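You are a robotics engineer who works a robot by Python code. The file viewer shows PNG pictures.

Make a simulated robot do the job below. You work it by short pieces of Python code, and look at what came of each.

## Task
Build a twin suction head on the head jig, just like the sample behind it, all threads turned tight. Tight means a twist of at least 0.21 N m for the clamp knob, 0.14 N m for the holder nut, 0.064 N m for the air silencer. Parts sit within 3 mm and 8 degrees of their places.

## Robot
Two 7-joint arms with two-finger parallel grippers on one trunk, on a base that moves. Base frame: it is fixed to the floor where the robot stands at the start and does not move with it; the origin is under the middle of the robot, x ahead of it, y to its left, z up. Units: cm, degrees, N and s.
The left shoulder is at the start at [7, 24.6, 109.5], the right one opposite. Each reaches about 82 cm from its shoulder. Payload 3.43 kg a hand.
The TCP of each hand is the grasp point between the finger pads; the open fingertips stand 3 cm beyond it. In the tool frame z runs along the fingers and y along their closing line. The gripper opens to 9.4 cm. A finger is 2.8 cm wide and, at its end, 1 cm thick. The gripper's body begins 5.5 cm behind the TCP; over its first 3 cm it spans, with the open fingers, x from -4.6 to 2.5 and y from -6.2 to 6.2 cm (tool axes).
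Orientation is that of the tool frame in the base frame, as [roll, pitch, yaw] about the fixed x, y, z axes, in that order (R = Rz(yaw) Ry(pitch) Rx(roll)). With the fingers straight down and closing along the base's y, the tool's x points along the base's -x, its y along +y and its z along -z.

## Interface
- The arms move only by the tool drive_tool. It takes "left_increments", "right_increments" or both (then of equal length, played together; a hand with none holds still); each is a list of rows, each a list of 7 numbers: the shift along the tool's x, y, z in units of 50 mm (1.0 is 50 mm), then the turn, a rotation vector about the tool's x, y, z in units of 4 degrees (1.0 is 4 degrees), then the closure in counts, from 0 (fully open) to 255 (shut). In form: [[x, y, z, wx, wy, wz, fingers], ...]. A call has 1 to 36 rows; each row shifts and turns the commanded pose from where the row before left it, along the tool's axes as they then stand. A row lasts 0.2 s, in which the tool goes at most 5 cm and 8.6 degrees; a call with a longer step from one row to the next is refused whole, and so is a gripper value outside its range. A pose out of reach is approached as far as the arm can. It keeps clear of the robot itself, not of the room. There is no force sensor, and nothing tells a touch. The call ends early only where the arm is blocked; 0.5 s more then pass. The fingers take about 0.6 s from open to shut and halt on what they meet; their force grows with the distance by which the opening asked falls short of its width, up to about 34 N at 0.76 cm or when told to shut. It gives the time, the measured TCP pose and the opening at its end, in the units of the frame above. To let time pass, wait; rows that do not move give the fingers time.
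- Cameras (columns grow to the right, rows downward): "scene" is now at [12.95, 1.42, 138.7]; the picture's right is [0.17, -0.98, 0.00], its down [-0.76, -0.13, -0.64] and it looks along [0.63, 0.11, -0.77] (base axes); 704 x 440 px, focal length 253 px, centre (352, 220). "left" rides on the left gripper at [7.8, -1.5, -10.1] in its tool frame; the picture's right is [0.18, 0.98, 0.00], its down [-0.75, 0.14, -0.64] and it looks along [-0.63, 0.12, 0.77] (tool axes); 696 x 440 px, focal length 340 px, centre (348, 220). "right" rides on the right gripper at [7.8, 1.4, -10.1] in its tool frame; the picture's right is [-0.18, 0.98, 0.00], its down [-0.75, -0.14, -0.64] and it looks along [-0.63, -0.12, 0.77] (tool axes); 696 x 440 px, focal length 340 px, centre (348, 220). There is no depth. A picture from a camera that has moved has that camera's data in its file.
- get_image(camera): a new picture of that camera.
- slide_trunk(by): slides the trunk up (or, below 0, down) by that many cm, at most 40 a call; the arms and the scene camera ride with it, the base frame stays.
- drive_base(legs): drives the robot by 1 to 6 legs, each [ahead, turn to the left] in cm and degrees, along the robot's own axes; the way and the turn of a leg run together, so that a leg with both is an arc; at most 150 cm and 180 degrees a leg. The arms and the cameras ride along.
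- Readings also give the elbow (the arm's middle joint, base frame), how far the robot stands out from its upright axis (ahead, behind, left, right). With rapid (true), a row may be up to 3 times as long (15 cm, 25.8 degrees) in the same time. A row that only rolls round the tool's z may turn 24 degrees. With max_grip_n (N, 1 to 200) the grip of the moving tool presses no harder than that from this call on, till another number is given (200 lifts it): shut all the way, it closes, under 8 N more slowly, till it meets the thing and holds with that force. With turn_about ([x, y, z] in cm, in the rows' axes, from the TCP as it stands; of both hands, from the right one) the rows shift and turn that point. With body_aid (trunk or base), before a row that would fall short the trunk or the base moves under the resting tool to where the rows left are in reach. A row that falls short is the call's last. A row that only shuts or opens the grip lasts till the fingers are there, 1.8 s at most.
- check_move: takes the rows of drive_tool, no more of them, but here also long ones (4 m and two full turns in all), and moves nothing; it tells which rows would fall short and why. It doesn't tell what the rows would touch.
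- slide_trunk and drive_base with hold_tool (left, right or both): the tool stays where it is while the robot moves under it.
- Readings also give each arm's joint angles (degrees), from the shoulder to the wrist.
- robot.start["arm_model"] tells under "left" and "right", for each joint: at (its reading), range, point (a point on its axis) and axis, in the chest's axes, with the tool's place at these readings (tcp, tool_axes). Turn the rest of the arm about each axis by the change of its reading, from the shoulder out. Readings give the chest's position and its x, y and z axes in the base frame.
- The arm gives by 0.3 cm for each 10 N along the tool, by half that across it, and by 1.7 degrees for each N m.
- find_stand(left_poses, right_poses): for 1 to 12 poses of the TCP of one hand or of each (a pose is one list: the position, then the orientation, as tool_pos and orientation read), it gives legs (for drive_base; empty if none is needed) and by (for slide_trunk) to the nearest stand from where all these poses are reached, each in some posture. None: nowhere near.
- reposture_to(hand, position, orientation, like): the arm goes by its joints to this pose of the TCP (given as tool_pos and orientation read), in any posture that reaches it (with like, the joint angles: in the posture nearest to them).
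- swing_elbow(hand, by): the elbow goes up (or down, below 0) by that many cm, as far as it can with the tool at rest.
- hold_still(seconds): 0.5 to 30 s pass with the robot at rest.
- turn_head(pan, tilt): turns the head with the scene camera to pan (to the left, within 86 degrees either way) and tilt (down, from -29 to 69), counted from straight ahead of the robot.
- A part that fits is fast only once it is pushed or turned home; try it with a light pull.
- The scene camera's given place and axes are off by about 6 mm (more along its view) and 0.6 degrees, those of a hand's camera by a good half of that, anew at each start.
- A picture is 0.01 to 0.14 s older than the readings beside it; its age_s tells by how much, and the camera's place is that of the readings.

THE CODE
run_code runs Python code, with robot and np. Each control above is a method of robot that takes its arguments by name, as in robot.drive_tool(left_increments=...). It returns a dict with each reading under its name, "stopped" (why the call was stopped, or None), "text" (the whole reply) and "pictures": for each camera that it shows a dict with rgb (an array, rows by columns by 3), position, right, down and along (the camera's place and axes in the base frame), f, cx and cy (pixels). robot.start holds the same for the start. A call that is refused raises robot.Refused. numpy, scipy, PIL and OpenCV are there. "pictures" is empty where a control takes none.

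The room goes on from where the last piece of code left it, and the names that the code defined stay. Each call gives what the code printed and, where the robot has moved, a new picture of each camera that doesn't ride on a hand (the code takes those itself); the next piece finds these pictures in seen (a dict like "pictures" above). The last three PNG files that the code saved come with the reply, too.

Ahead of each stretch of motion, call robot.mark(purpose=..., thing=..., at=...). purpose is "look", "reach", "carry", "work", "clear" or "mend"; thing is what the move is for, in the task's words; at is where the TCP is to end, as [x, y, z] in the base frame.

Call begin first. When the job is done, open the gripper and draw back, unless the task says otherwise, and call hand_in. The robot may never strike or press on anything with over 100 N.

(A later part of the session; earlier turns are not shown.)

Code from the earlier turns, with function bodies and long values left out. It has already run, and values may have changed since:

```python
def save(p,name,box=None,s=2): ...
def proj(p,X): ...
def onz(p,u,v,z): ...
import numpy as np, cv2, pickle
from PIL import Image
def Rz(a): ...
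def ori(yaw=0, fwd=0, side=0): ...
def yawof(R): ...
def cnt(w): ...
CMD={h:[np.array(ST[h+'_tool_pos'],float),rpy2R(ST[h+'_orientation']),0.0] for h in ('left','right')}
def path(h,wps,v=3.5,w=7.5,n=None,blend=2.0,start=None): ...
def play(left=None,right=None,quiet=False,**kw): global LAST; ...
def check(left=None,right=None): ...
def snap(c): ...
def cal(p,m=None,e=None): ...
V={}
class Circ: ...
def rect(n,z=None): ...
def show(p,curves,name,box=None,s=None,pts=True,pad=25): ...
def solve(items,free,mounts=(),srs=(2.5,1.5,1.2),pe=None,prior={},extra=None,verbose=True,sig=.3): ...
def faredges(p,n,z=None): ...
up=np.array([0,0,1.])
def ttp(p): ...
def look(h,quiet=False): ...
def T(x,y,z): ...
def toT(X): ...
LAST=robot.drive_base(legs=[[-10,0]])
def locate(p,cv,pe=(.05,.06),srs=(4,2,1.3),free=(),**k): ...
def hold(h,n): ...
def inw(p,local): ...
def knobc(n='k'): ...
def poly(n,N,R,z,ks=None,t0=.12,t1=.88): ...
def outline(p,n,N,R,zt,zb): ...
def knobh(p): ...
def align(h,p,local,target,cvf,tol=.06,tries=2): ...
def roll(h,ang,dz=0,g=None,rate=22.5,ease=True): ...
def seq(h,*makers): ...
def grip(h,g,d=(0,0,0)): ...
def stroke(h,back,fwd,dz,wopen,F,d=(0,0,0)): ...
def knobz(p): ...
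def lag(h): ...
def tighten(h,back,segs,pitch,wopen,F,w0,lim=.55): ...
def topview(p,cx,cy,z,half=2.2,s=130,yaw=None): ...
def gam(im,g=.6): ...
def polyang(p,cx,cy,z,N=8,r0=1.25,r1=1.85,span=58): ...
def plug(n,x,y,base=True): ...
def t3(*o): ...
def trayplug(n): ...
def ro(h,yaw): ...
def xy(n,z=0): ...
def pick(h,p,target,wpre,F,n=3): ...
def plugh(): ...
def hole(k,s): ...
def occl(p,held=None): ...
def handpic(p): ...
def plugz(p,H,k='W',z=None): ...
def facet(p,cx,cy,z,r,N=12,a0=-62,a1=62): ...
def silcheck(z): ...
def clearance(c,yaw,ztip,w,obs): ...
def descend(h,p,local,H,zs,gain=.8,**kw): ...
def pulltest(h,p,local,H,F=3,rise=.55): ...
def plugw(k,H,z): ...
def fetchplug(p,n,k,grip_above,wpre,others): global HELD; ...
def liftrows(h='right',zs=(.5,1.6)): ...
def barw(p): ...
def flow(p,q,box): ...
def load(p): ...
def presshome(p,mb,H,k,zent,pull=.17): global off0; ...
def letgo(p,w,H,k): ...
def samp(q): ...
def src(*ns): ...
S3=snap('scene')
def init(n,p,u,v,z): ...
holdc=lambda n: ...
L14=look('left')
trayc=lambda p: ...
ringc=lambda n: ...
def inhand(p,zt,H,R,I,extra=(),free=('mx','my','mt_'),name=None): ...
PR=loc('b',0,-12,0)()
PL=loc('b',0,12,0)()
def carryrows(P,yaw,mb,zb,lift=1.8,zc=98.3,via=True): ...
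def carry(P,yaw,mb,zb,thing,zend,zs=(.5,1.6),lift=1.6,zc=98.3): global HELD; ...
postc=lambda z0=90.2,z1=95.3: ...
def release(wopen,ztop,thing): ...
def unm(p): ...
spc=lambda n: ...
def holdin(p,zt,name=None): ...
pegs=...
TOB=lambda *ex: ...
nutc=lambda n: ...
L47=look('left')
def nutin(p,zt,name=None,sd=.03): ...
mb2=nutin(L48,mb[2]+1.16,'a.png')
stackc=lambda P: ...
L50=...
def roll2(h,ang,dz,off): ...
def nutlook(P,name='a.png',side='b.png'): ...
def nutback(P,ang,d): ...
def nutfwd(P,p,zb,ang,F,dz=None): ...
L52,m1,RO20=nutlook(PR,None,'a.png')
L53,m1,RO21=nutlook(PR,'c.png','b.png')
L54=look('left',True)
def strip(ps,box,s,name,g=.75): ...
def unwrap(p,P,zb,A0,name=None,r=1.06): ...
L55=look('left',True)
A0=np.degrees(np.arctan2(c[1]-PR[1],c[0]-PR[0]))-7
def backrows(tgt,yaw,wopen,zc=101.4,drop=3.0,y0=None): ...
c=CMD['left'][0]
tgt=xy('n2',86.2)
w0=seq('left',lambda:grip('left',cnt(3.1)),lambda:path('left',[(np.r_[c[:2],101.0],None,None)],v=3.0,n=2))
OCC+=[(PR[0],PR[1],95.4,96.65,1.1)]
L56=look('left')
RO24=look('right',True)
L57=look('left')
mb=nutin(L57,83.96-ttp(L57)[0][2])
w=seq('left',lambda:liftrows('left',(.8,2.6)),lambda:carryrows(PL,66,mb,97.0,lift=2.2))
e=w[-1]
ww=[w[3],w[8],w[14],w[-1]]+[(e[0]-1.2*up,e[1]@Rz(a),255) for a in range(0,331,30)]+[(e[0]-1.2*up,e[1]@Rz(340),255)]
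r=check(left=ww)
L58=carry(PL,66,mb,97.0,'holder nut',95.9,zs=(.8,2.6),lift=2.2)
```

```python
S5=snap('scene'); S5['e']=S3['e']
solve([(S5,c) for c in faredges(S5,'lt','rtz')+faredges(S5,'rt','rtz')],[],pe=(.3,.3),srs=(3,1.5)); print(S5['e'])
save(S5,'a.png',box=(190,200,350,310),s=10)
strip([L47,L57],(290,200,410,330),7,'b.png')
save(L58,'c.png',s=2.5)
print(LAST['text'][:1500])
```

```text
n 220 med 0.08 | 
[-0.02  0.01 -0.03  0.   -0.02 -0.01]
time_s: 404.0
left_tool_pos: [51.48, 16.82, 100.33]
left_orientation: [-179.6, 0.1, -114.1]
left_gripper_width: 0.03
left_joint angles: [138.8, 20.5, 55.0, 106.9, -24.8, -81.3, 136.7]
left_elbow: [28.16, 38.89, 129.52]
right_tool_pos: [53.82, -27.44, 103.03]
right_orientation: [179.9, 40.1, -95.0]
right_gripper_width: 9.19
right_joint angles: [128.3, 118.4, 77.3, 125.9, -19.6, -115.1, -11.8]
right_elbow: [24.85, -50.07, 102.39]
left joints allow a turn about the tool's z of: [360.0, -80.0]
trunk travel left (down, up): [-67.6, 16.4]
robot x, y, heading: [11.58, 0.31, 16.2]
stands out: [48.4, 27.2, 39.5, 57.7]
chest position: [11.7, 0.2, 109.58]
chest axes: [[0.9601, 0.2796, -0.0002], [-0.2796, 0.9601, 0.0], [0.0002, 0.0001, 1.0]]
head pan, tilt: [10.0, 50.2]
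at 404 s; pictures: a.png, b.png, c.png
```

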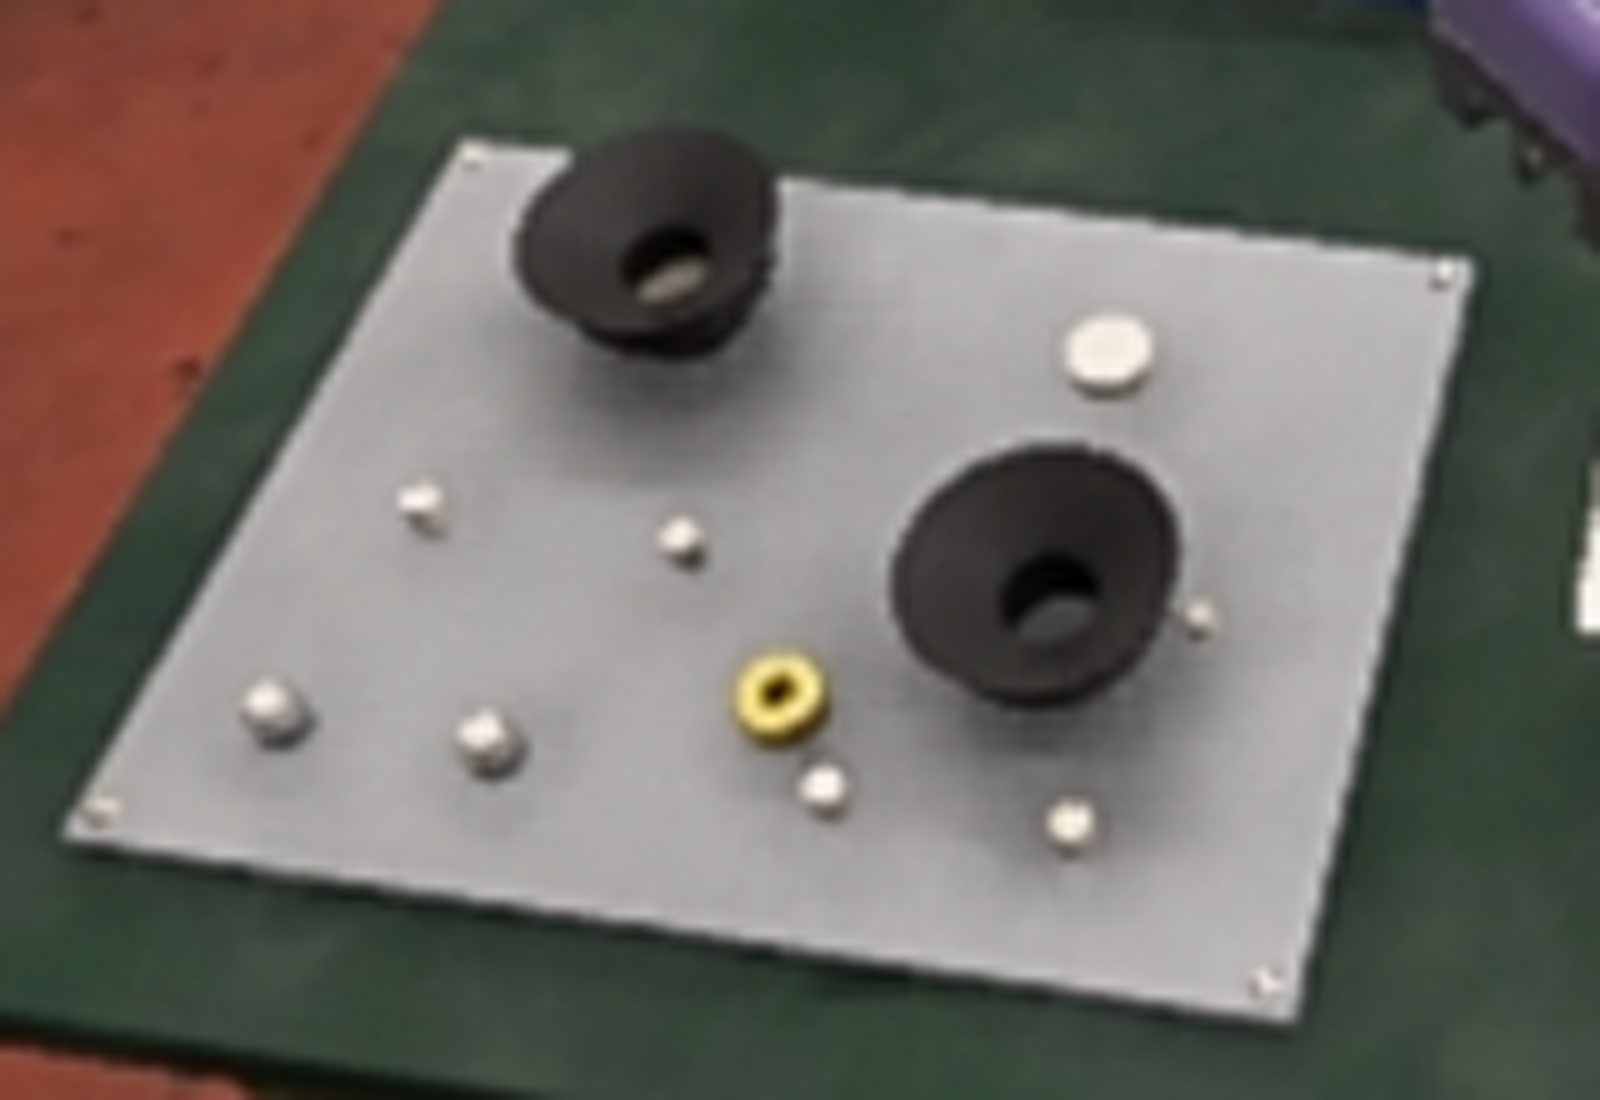

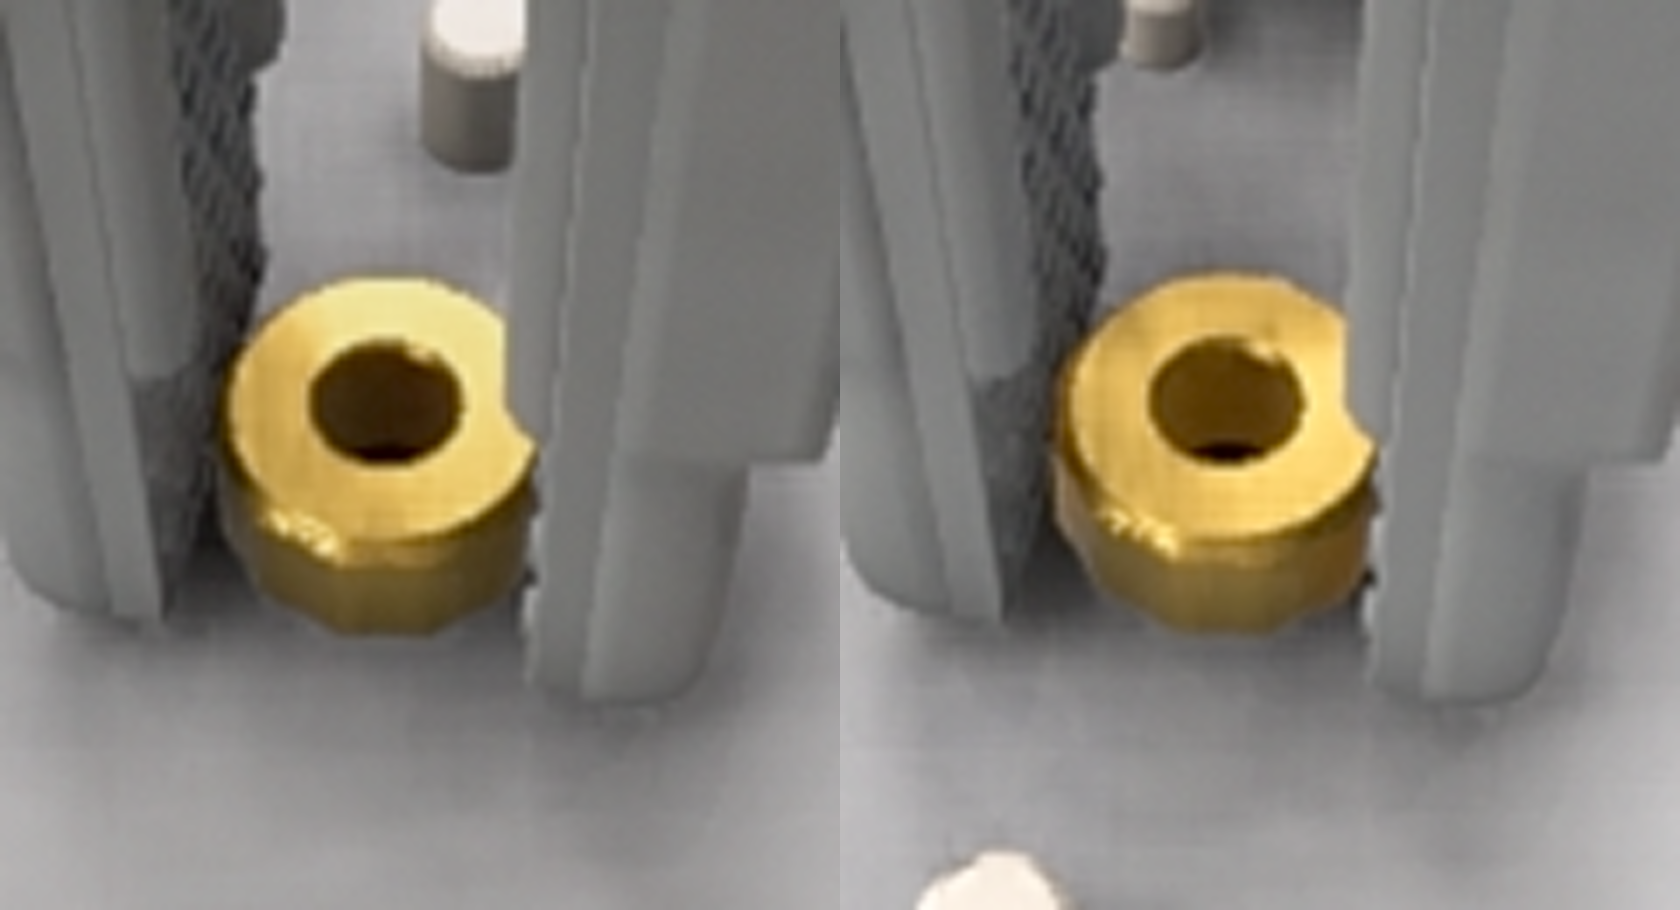

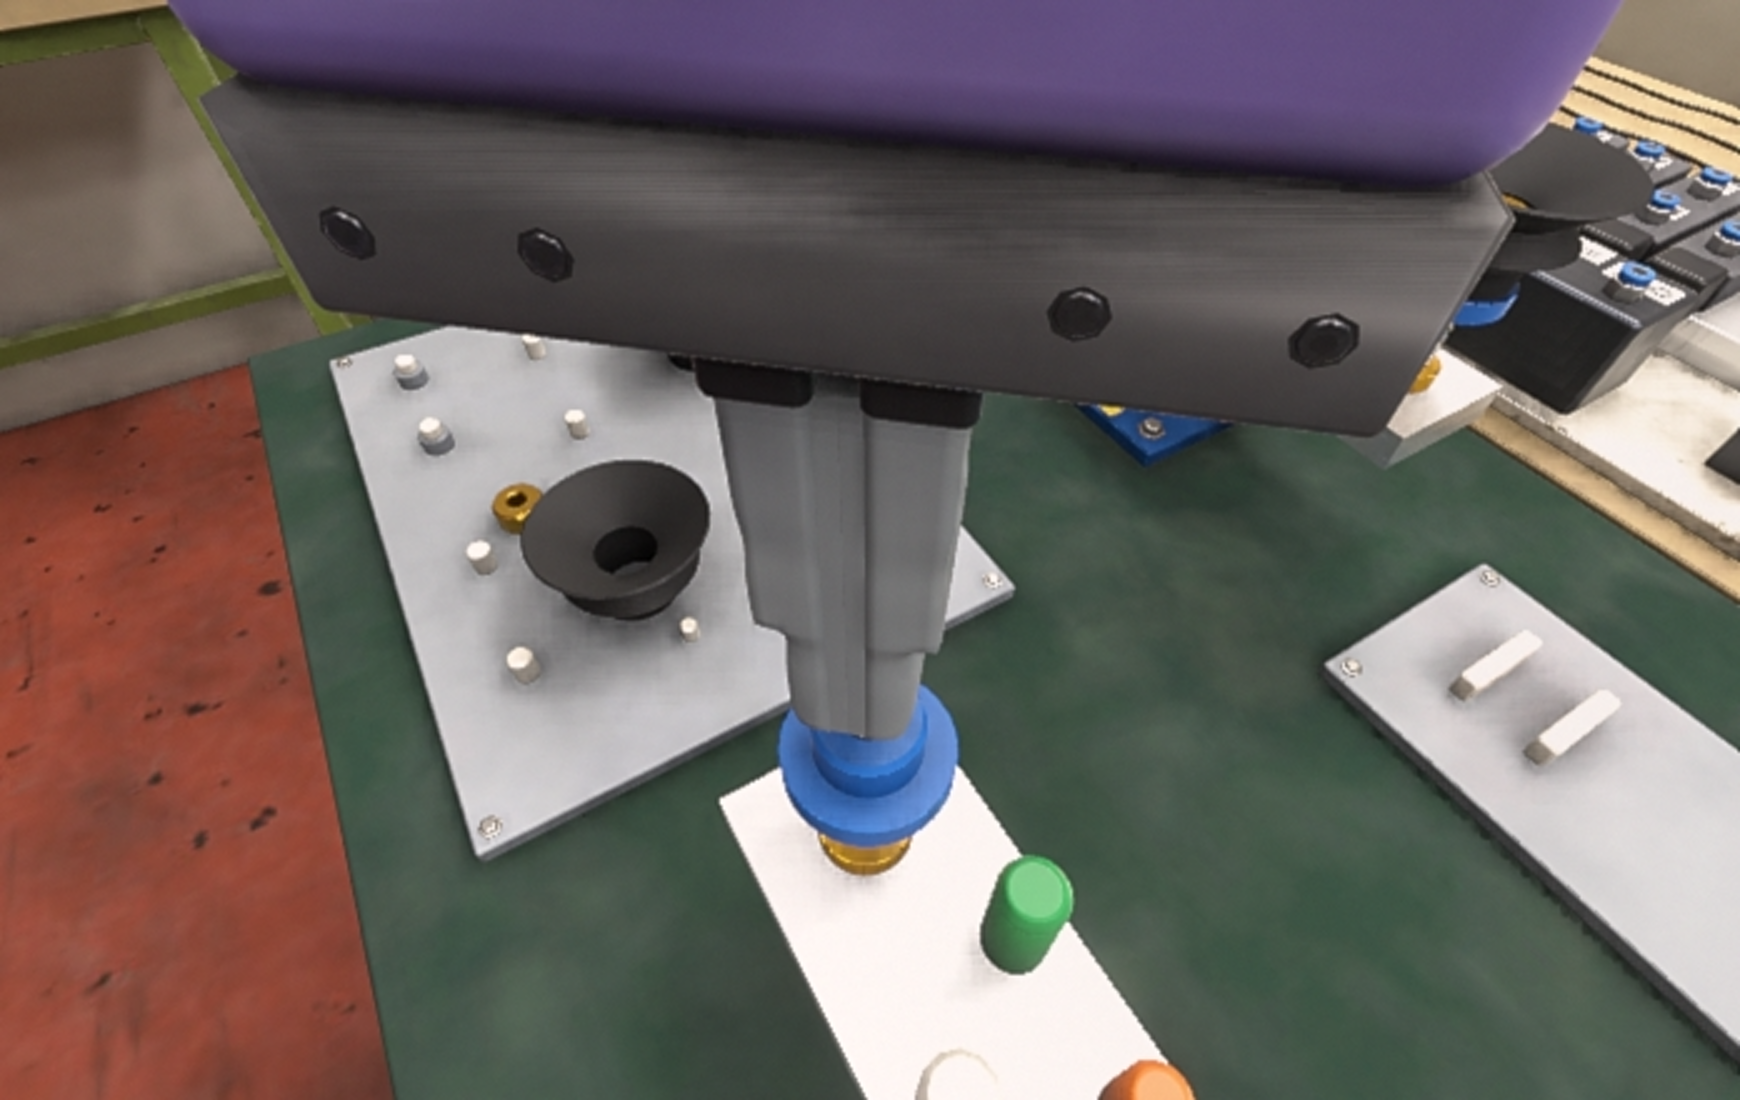

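```python
HELD=None
locate(L58,barw(L58)+faredges(L58,'lt','rtz'))
old={k:V[k] for k in ('c1x','c1y','c2x','c2y')}
solve([(p,Circ('c1x','c1y',86.6,3.5)) for p in (L58,S5)]+[(S5,Circ('c2x','c2y',86.6,3.5))],['c1x','c1y','c2x','c2y'],srs=(3,1.5)); print({k:round(V[k]-old[k],2) for k in old})
X=t3((L58,516/2.5,498/2.5),(S5,190+77.8,200+69.2)); print(X,toT(X))
X=onz(cal(L58),516/2.5,498/2.5,83.96); V['n2x'],V['n2y']=X[:2]; print(toT(X))
ob=TOB('h1','n1','n2'); print([(y,float(round(clearance(xy('n2',0),y,83.0,3.0,ob),2))) for y in range(-90,91,10)])
a=show(L58,[Circ('n2x','n2y',83.96,.97)],None,box=(186,182,230,226),s=18); b=cv2.resize(gam(L58['rgb'][182:226,186:230],.8),None,fx=18,fy=18,interpolation=cv2.INTER_CUBIC)
Image.fromarray(np.hstack([a,b])).save('a.png')
```

```text
n 162 med 0.13 | 
e [-0.04 -0.03  0.01 -0.09  0.01  0.06] sd [0.18 0.14 0.24 0.35 0.47 0.29] tool [ 51.48  16.83 100.29]
n 139 med 0.19 | c1x=45.469(0.020) c1y=31.551(0.019) c2x=49.613(0.064) c2y=46.581(0.066)
{'c1x': np.float64(-0.01), 'c1y': np.float64(0.07), 'c2x': np.float64(-0.02), 'c2y': np.float64(-0.07)}
[40.9  36.4  84.09] [-4.38 33.89 84.09]
[-4.35 34.07 83.96]
[(-90, 0.23), (-80, 0.41), (-70, 0.05), (-60, -0.37), (-50, -0.42), (-40, -0.32), (-30, -0.28), (-20, -0.32), (-10, -0.42), (0, -0.38), (10, -0.44), (20, -0.61), (30, -0.51), (40, -0.36), (50, -0.41), (60, -0.6), (70, -0.56), (80, -0.26), (90, 0.23)]
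at 404 s; pictures: a.png
```

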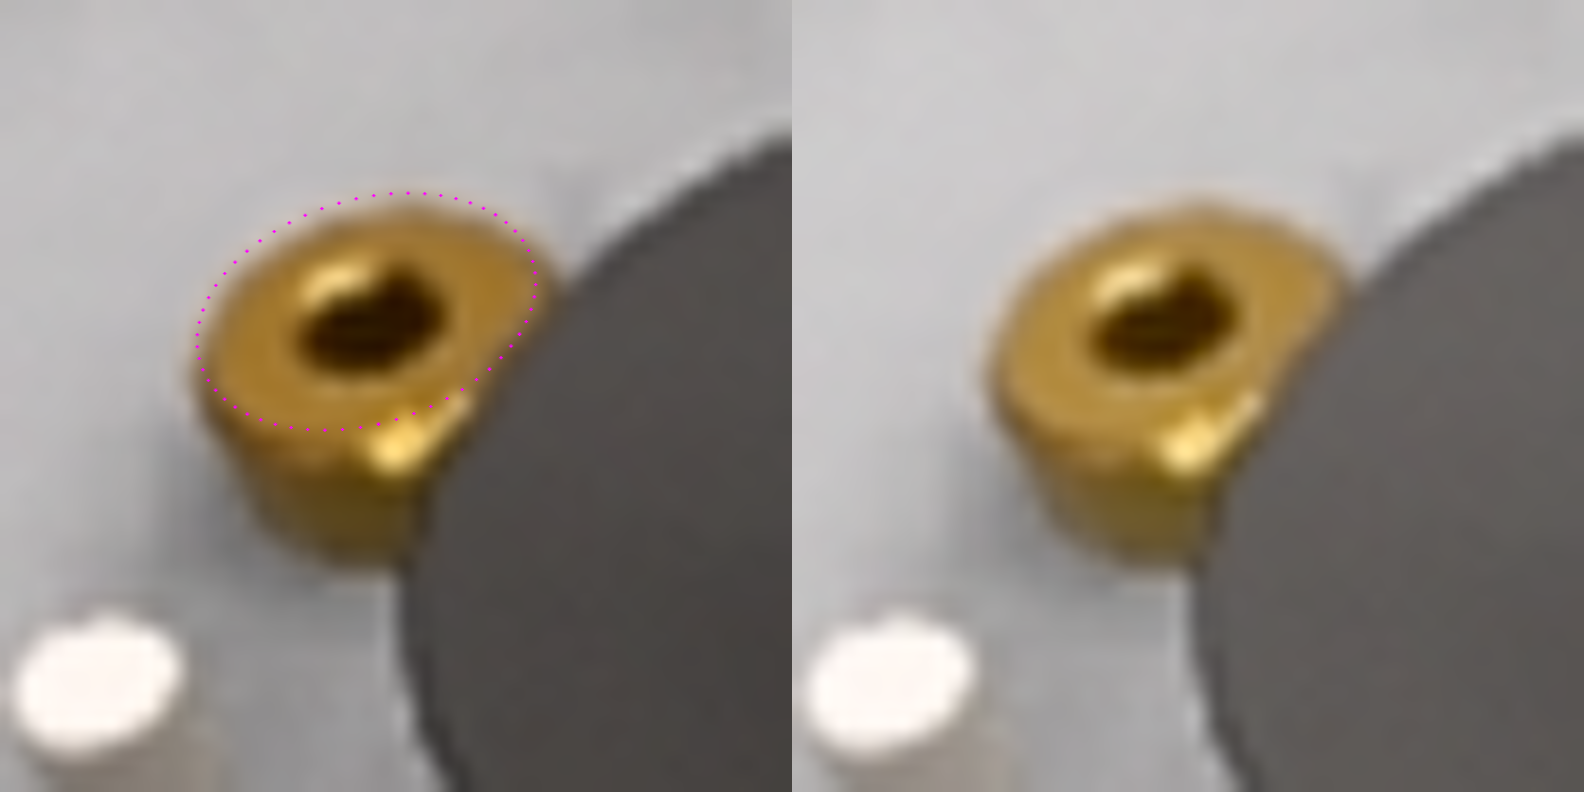

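```python
V['n2x'],V['n2y']=T(-4.36,33.95,0)[:2]
res=sorted([(round(float(clearance(xy('n2',0)+Rz(y)@[dx,0,0],y,83.0,2.75,ob)),2),y,dx) for y in range(70,121,3) for dx in (0,.2,.4)],reverse=True); print([r for r in res if r[2]==0][:4],[r for r in res if r[2]==.2][:3],[r for r in res if r[2]==.4][:3])
tgt=xy('n2',90.3)
w=backrows(tgt,97,2.75,zc=100.5,drop=2.0); w=[(p,R,max(cnt(2.75),255-(i+1)*25)) for i,(p,R,g) in enumerate(w)]
print(np.round([np.r_[toT(q[0]),yawof(q[1]),q[2]] for q in w],1)); r=check(left=w+[(xy('n2',86),ori(100),cnt(2.75))])
```

```text
[(0.39, 97, 0), (0.36, 94, 0), (0.29, 100, 0), (0.19, 103, 0)] [(0.59, 97, 0.2), (0.56, 94, 0.2), (0.49, 100, 0.2)] [(0.79, 97, 0.4), (0.75, 94, 0.4), (0.69, 100, 0.4)]
[[ -0.2  13.1 100.3  67.6 230. ]
 [ -0.7  15.7 100.4  71.2 205. ]
 [ -1.3  18.8 100.3  75.7 180.4]
 [ -1.9  21.9  99.4  80.3 180.4]
 [ -2.5  24.9  98.3  85.  180.4]
 [ -3.2  27.9  97.3  89.6 180.4]
 [ -3.7  30.7  96.   94.  180.4]
 [ -4.1  32.9  93.6  95.9 180.4]
 [ -4.4  33.9  91.4  97.  180.4]
 [ -4.4  33.9  90.3  97.  180.4]]
every row is in reach
at 404 s; pictures: scene
```

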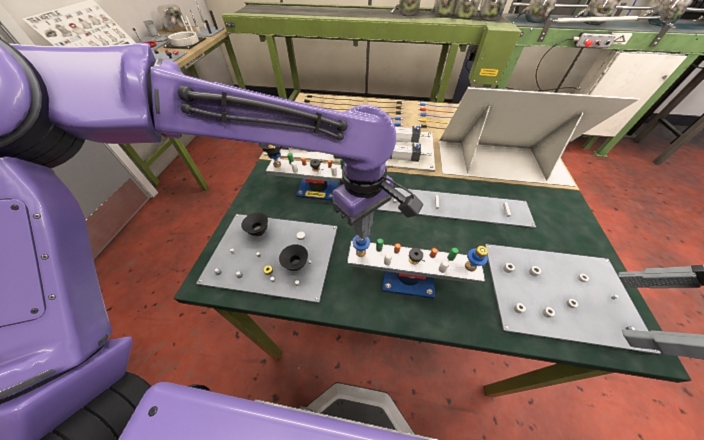

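```python
robot.mark(purpose='mend',thing='holder nut',at=[float(x) for x in xy('n2',86.0)])
play(left=w)
L59=look('left'); locate(L59,trayc(L59)+[Circ('c1x','c1y',86.6,3.5),Circ('c2x','c2y',86.6,3.5)])
solve([(p,c) for p in (L59,) for c in nutc('n2')],['n2x','n2y'],srs=(4,2,1.2)); print(toT(xy('n2',0)))
save(L59,'a.png',s=2.5); show(L59,nutc('n2')+[Circ(pegs[2][0],pegs[2][1],pegs[2][2],.4)],'b.png',pad=20); strip([L14,L59],(310,250,490,345),4.5,'c.png',1)
```

```text
left t=406.6 pos [40.88 36.34 90.27] yaw 96.8 err [-0.01 -0.13 -0.03] rot [ 0.3   0.04 -0.2 ] w 2.8 j [154.3, 56.7, 19.5, 131.7, -52.1, -74.9, 152.5]
left #195 tool [40.82 36.44 90.15] yaw 96.81 tilt [0.25 0.02] | minus cmd [-0.07 -0.02 -0.15] cam-reading [-0.11  0.21 -0.23]
n 97 med 0.13 | 
e [-0.02  0.01  0.04  0.   -0.04  0.02] sd [0.14 0.14 0.13 0.51 0.42 0.41] tool [40.81 36.45 90.19]
n 94 med 0.29 | n2x=40.887(0.008) n2y=36.535(0.007)
[-4.35 34.02  0.  ]
b.png box (275, 263, 385, 364) s 9.901
at 407 s; pictures: scene, a.png, b.png, c.png
```

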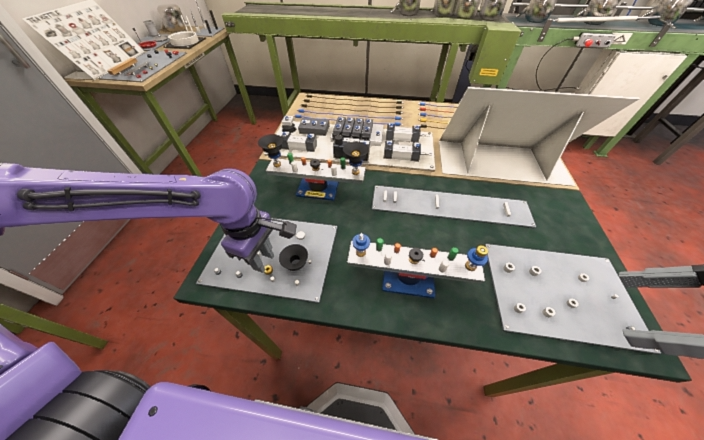

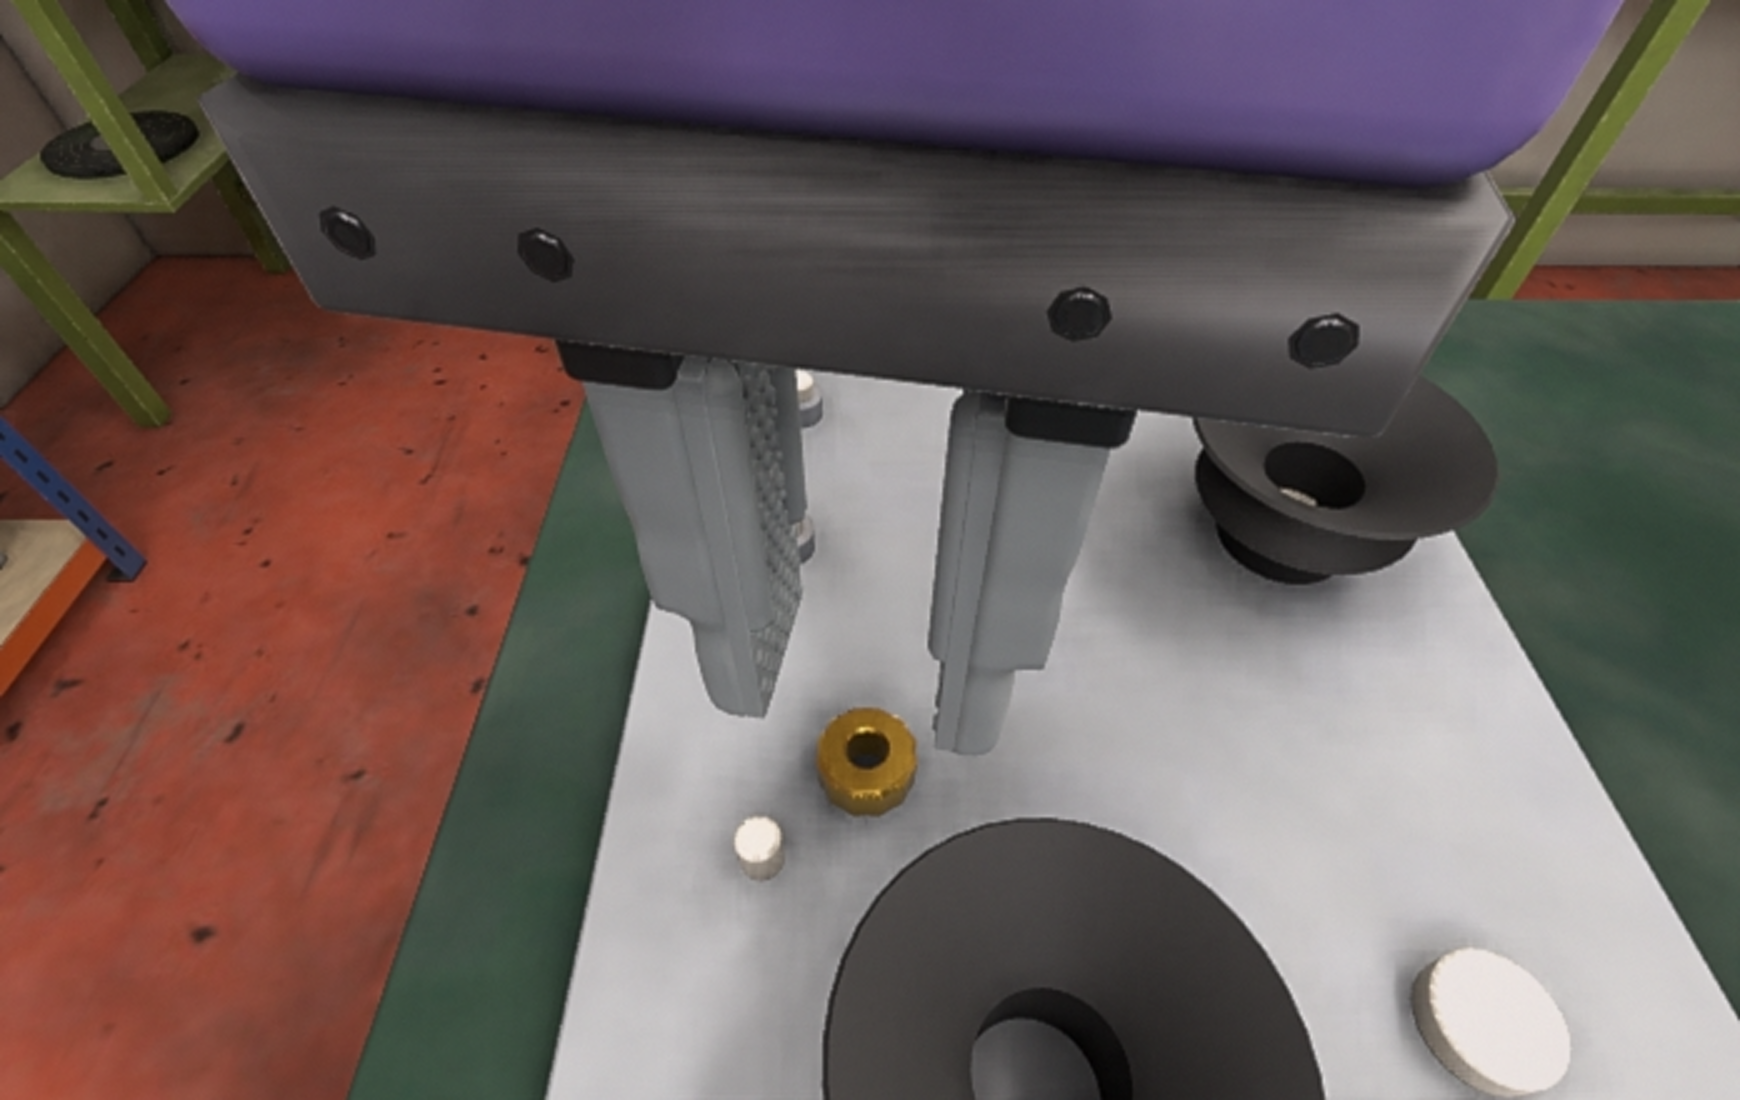

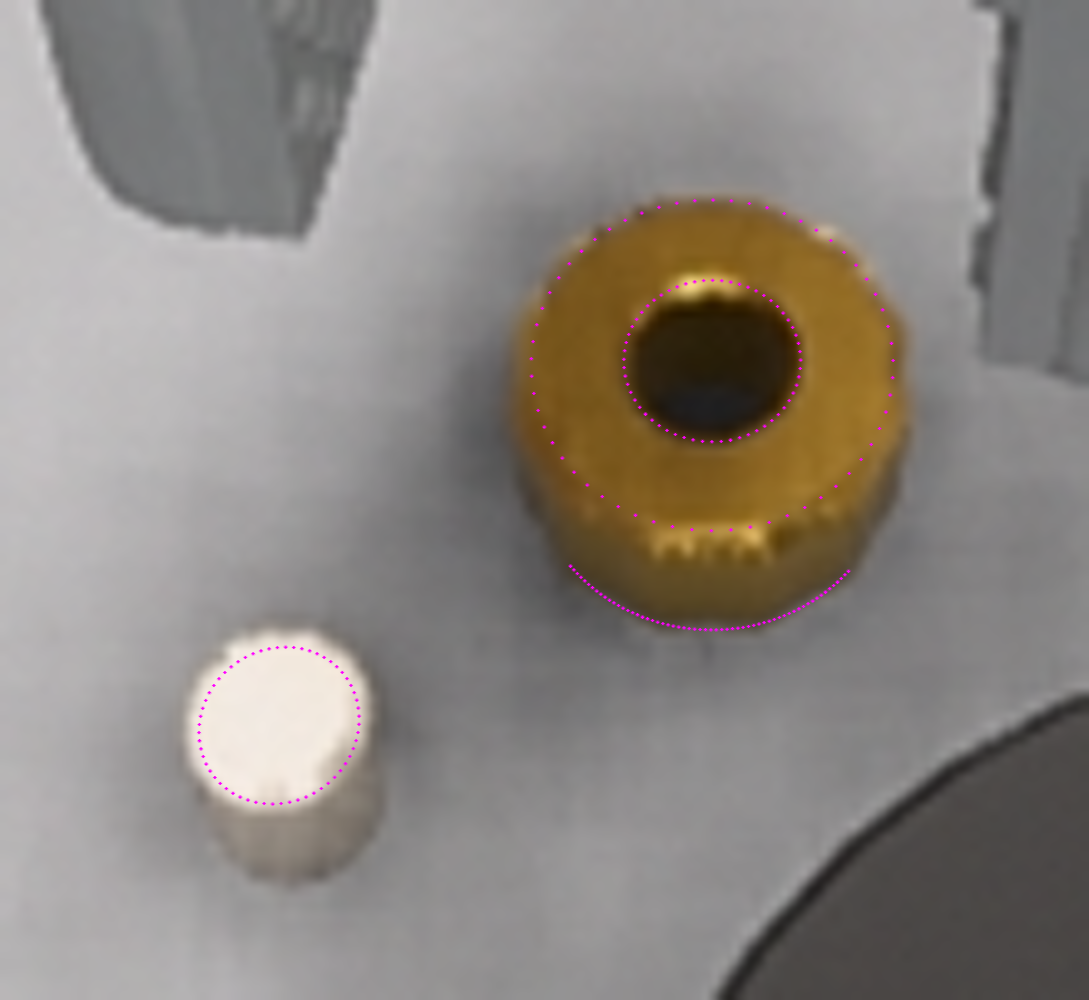

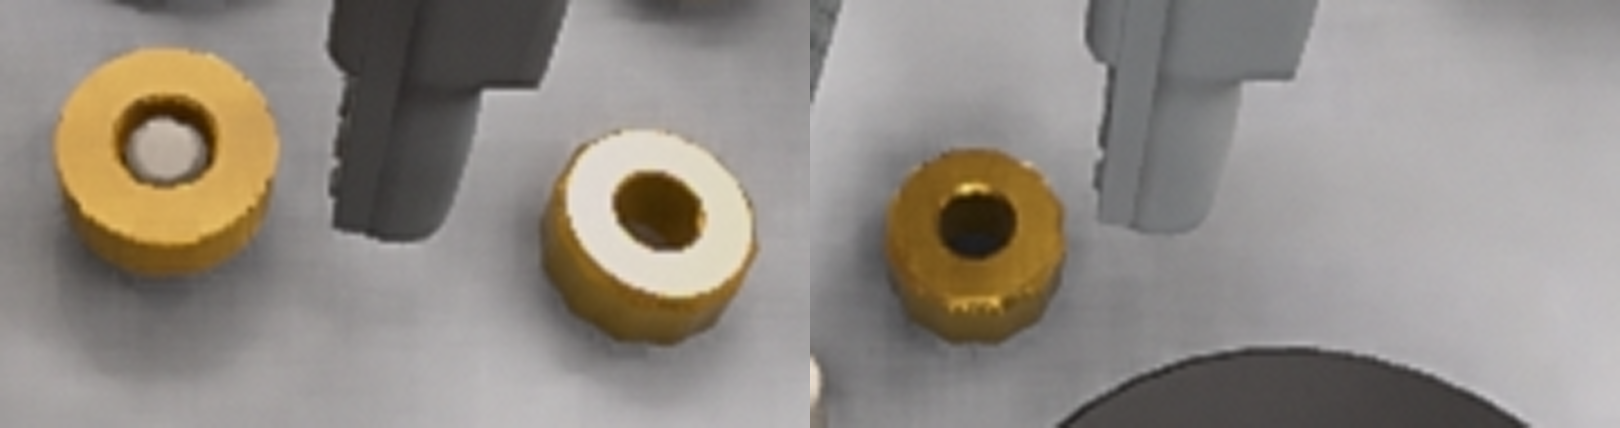

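```python
L60=pick('left',L59,xy('n2',86.0)+Rz(97)@[.07,0,0],2.75,27,n=4)
locate(L60,trayc(L60)+[Circ('c1x','c1y',86.6,3.5),Circ('c2x','c2y',86.6,3.5)])
mb=nutin(L60,83.96-ttp(L60)[0][2],'b.png'); print(mb)
assert 1.9<L60['w']<2.2
w=seq('left',lambda:liftrows('left',(.6,1.8,3.4)),lambda:carryrows(PL,78,mb,97.0,lift=1.8))
e=w[-1]; ww=[w[3],w[6],w[9],w[-1]]+[(e[0]-1.2*up,e[1]@Rz(a),255) for a in range(0,331,30)]+[(e[0]-1.2*up,e[1]@Rz(345),255)]
r=check(left=ww); assert 'every row is in reach' in r['text']
L61=carry(PL,78,mb,97.0,'holder nut',95.9,zs=(.6,1.8,3.4),lift=1.8)
assert L61['w']>1.9
HELD=(mb[2],mb[2]+1.2,1.1)
mb2=nutin(L61,mb[2]+1.16,'a.png'); print(mb,mb2)
locate(L61,barw(L61)); print('to go',PL-inw(L61,mb))
show(L61,stackc(PL)+rect('b'),'c.png',box=(250,200,450,400));
```

```text
left t=408.6 pos [40.98 36.63 86.14] yaw 96.8 err [0.01 0.01 0.03] rot [ 0.31 -0.06 -0.2 ] w 2.04 j [146.2, 56.4, 19.9, 130.8, -60.4, -69.1, 153.2]
left #196 tool [40.92 36.66 86.09] yaw 96.83 tilt [ 0.27 -0.06] | minus cmd [-0.05  0.04 -0.01] cam-reading [-0.13  0.06 -0.09]
n 83 med 0.14 | 
e [-0.03 -0.06 -0.   -0.   -0.   -0.  ] sd [0.11 0.11 0.1  0.46 0.44 0.47] tool [40.89 36.6  86.09]
n 102 med 0.28 | mx=-0.074(0.016) my=-0.024(0.008) mt_=-2.141(0.026)
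b.png box (281, 195, 408, 336) s 7.092
[-0.07 -0.02 -3.3 ]
every row is in reach
left t=411.9 pos [ 51.57  16.85 100.37] yaw 78.0 err [-0.04 -0.04  0.07] rot [ 0.33 -0.38 -0.  ] w 2.04 j [141.1, 18.9, 52.7, 107.0, -23.0, -79.3, 146.4]
left #197 tool [ 51.55  16.78 100.37] yaw 77.99 tilt [ 0.25 -0.38] | minus cmd [-0.06 -0.12  0.07] cam-reading [-0.03 -0.15  0.01]
n 100 med 0.21 | mx=-0.062(0.016) my=-0.016(0.007) mt_=-2.147(0.025)
a.png box (281, 194, 408, 336) s 7.042
[-0.07 -0.02 -3.3 ] [-0.06 -0.02 -3.31]
n 77 med 0.20 | 
e [-0.05 -0.   -0.01 -0.01  0.04  0.04] sd [0.21 0.2  0.26 0.51 0.53 0.53] tool [ 51.5   16.77 100.36]
to go [  0.1    0.11 -97.06]
c.png box (250, 200, 450, 400) s 5.0
at 412 s; pictures: scene, b.png, a.png, c.png
```

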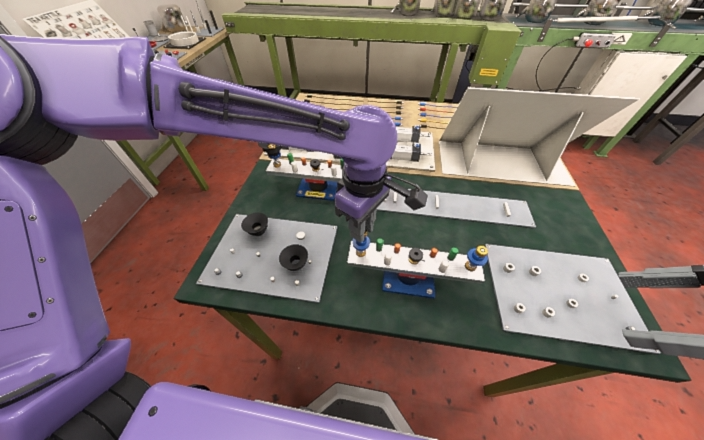

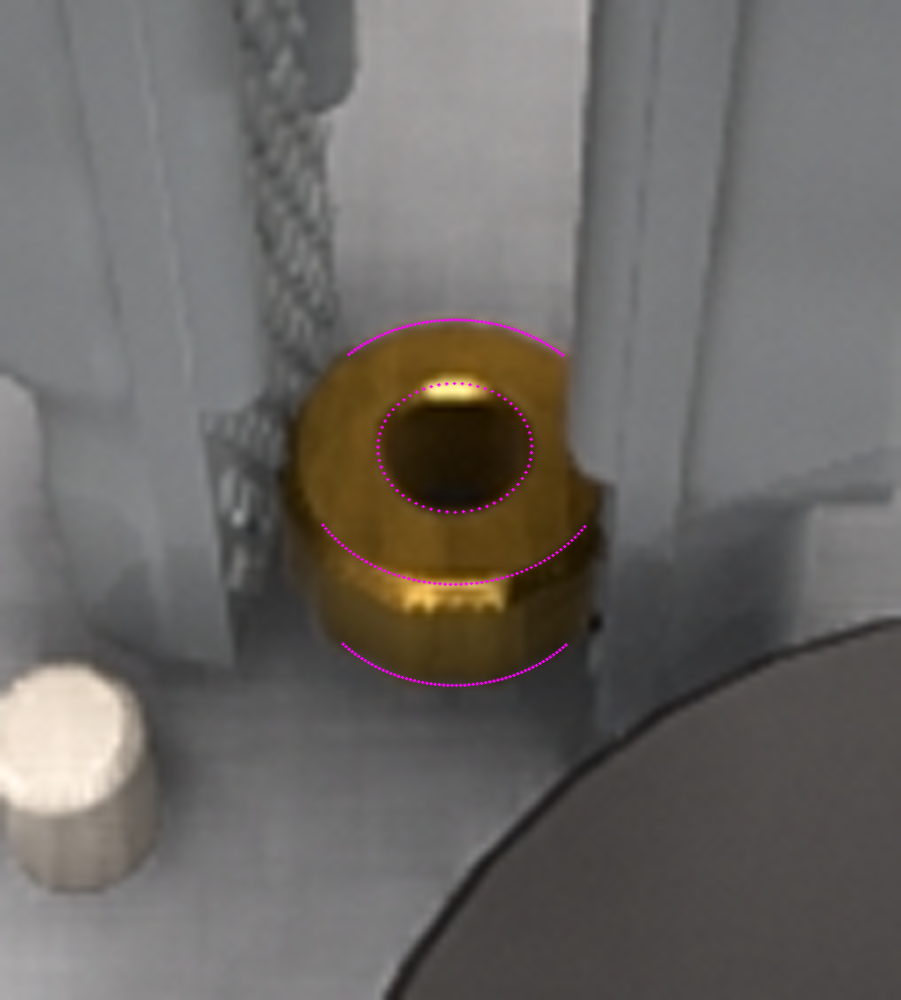

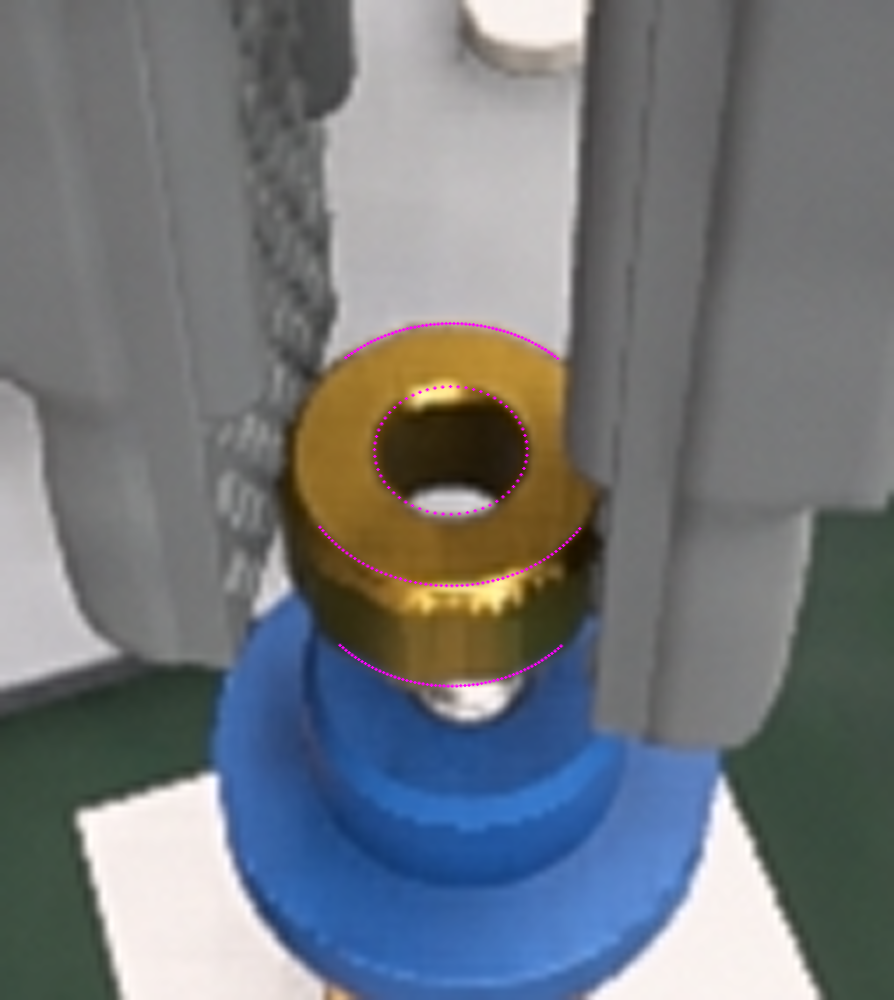

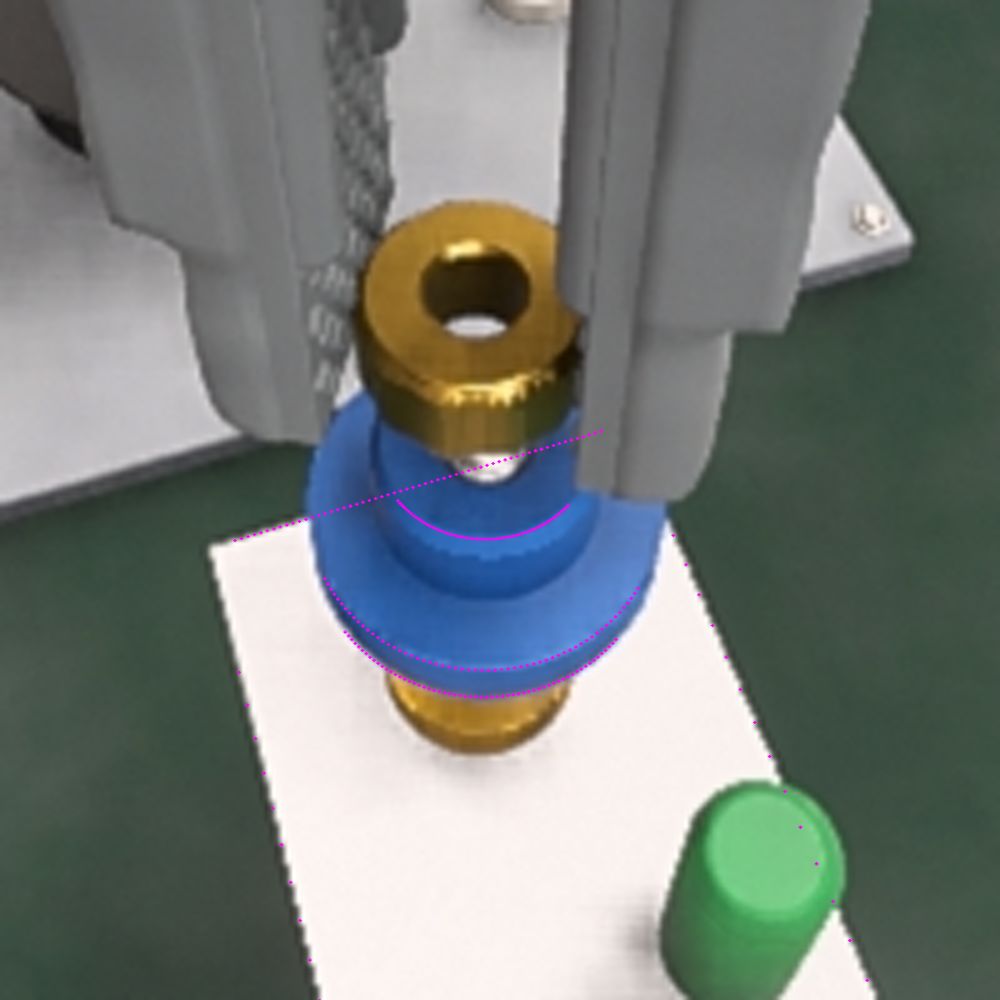

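```python
mb=(mb+mb2)/2
L62=descend('left',L61,mb,PL,(96.9,96.8),gain=.9)
off0=ttp(L62)[0]-CMD['left'][0]
e=(PL-inw(L62,mb))[:2]
assert np.hypot(*e)<.14
L63=descend('left',L62,mb,PL,(96.7,96.5,96.25,96.0,95.8,95.72),gain=.8); d=load(L63)
zb=inw(L63,mb)[2]
strip([L50,L63],(305,215,385,325),7,'c.png')
assert zb<96.0
robot.mark(purpose='work',thing='holder nut',at=[float(PL[0]),float(PL[1]),98.7])
play(left=roll2('left',330,-.09,mb[:2]),max_grip_n=24)
L64,m1,RO25=nutlook(PL)
```

```text
e [-0.02 -0.    0.03 -0.01  0.03  0.04] sd [0.2  0.19 0.25 0.51 0.53 0.53] tool [ 51.56  16.86 100.11]
aim 96.8 is 96.81 off [-0.03 -0.01] w 2.04
e [ 0.04 -0.01  0.03  0.   -0.    0.03] sd [0.2  0.19 0.24 0.51 0.53 0.52] tool [51.6  16.9  99.18]
aim 95.72 is 95.87 off [0.01 0.02] w 2.06
   load N [1. 2. 5.]
left t=417.9 pos [51.56 16.96 99.14] yaw 108.4 err [-0.13 -0.02  0.28] rot [ 0.09 -0.6   0.4 ] w 2.05 j [82.8, 27.2, 111.7, 107.5, -36.8, -140.6, -134.6]
n 85 med 0.44 | mx=-0.075(0.023) my=-0.046(0.010) mt_=-2.139(0.037)
a.png box (281, 195, 408, 336) s 7.092
e [ 0.01 -0.05 -0.02  0.01  0.01 -0.  ] sd [0.19 0.19 0.28 0.54 0.53 0.56] tool [51.54 16.91 99.06]
nut bottom 95.77 off [0.02 0.04] lag 0.4 tool-cmd [-0.15 -0.07  0.2 ]
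e [-0.02  0.11  0.04 -0.01  0.05 -0.  ] sd [0.5  0.56 0.45 0.38 0.38 0.6 ] tool [ 53.87 -27.35 103.11]
b.png box (242, 195, 312, 270) s 10
at 418 s; pictures: scene, c.png, a.png, b.png
```

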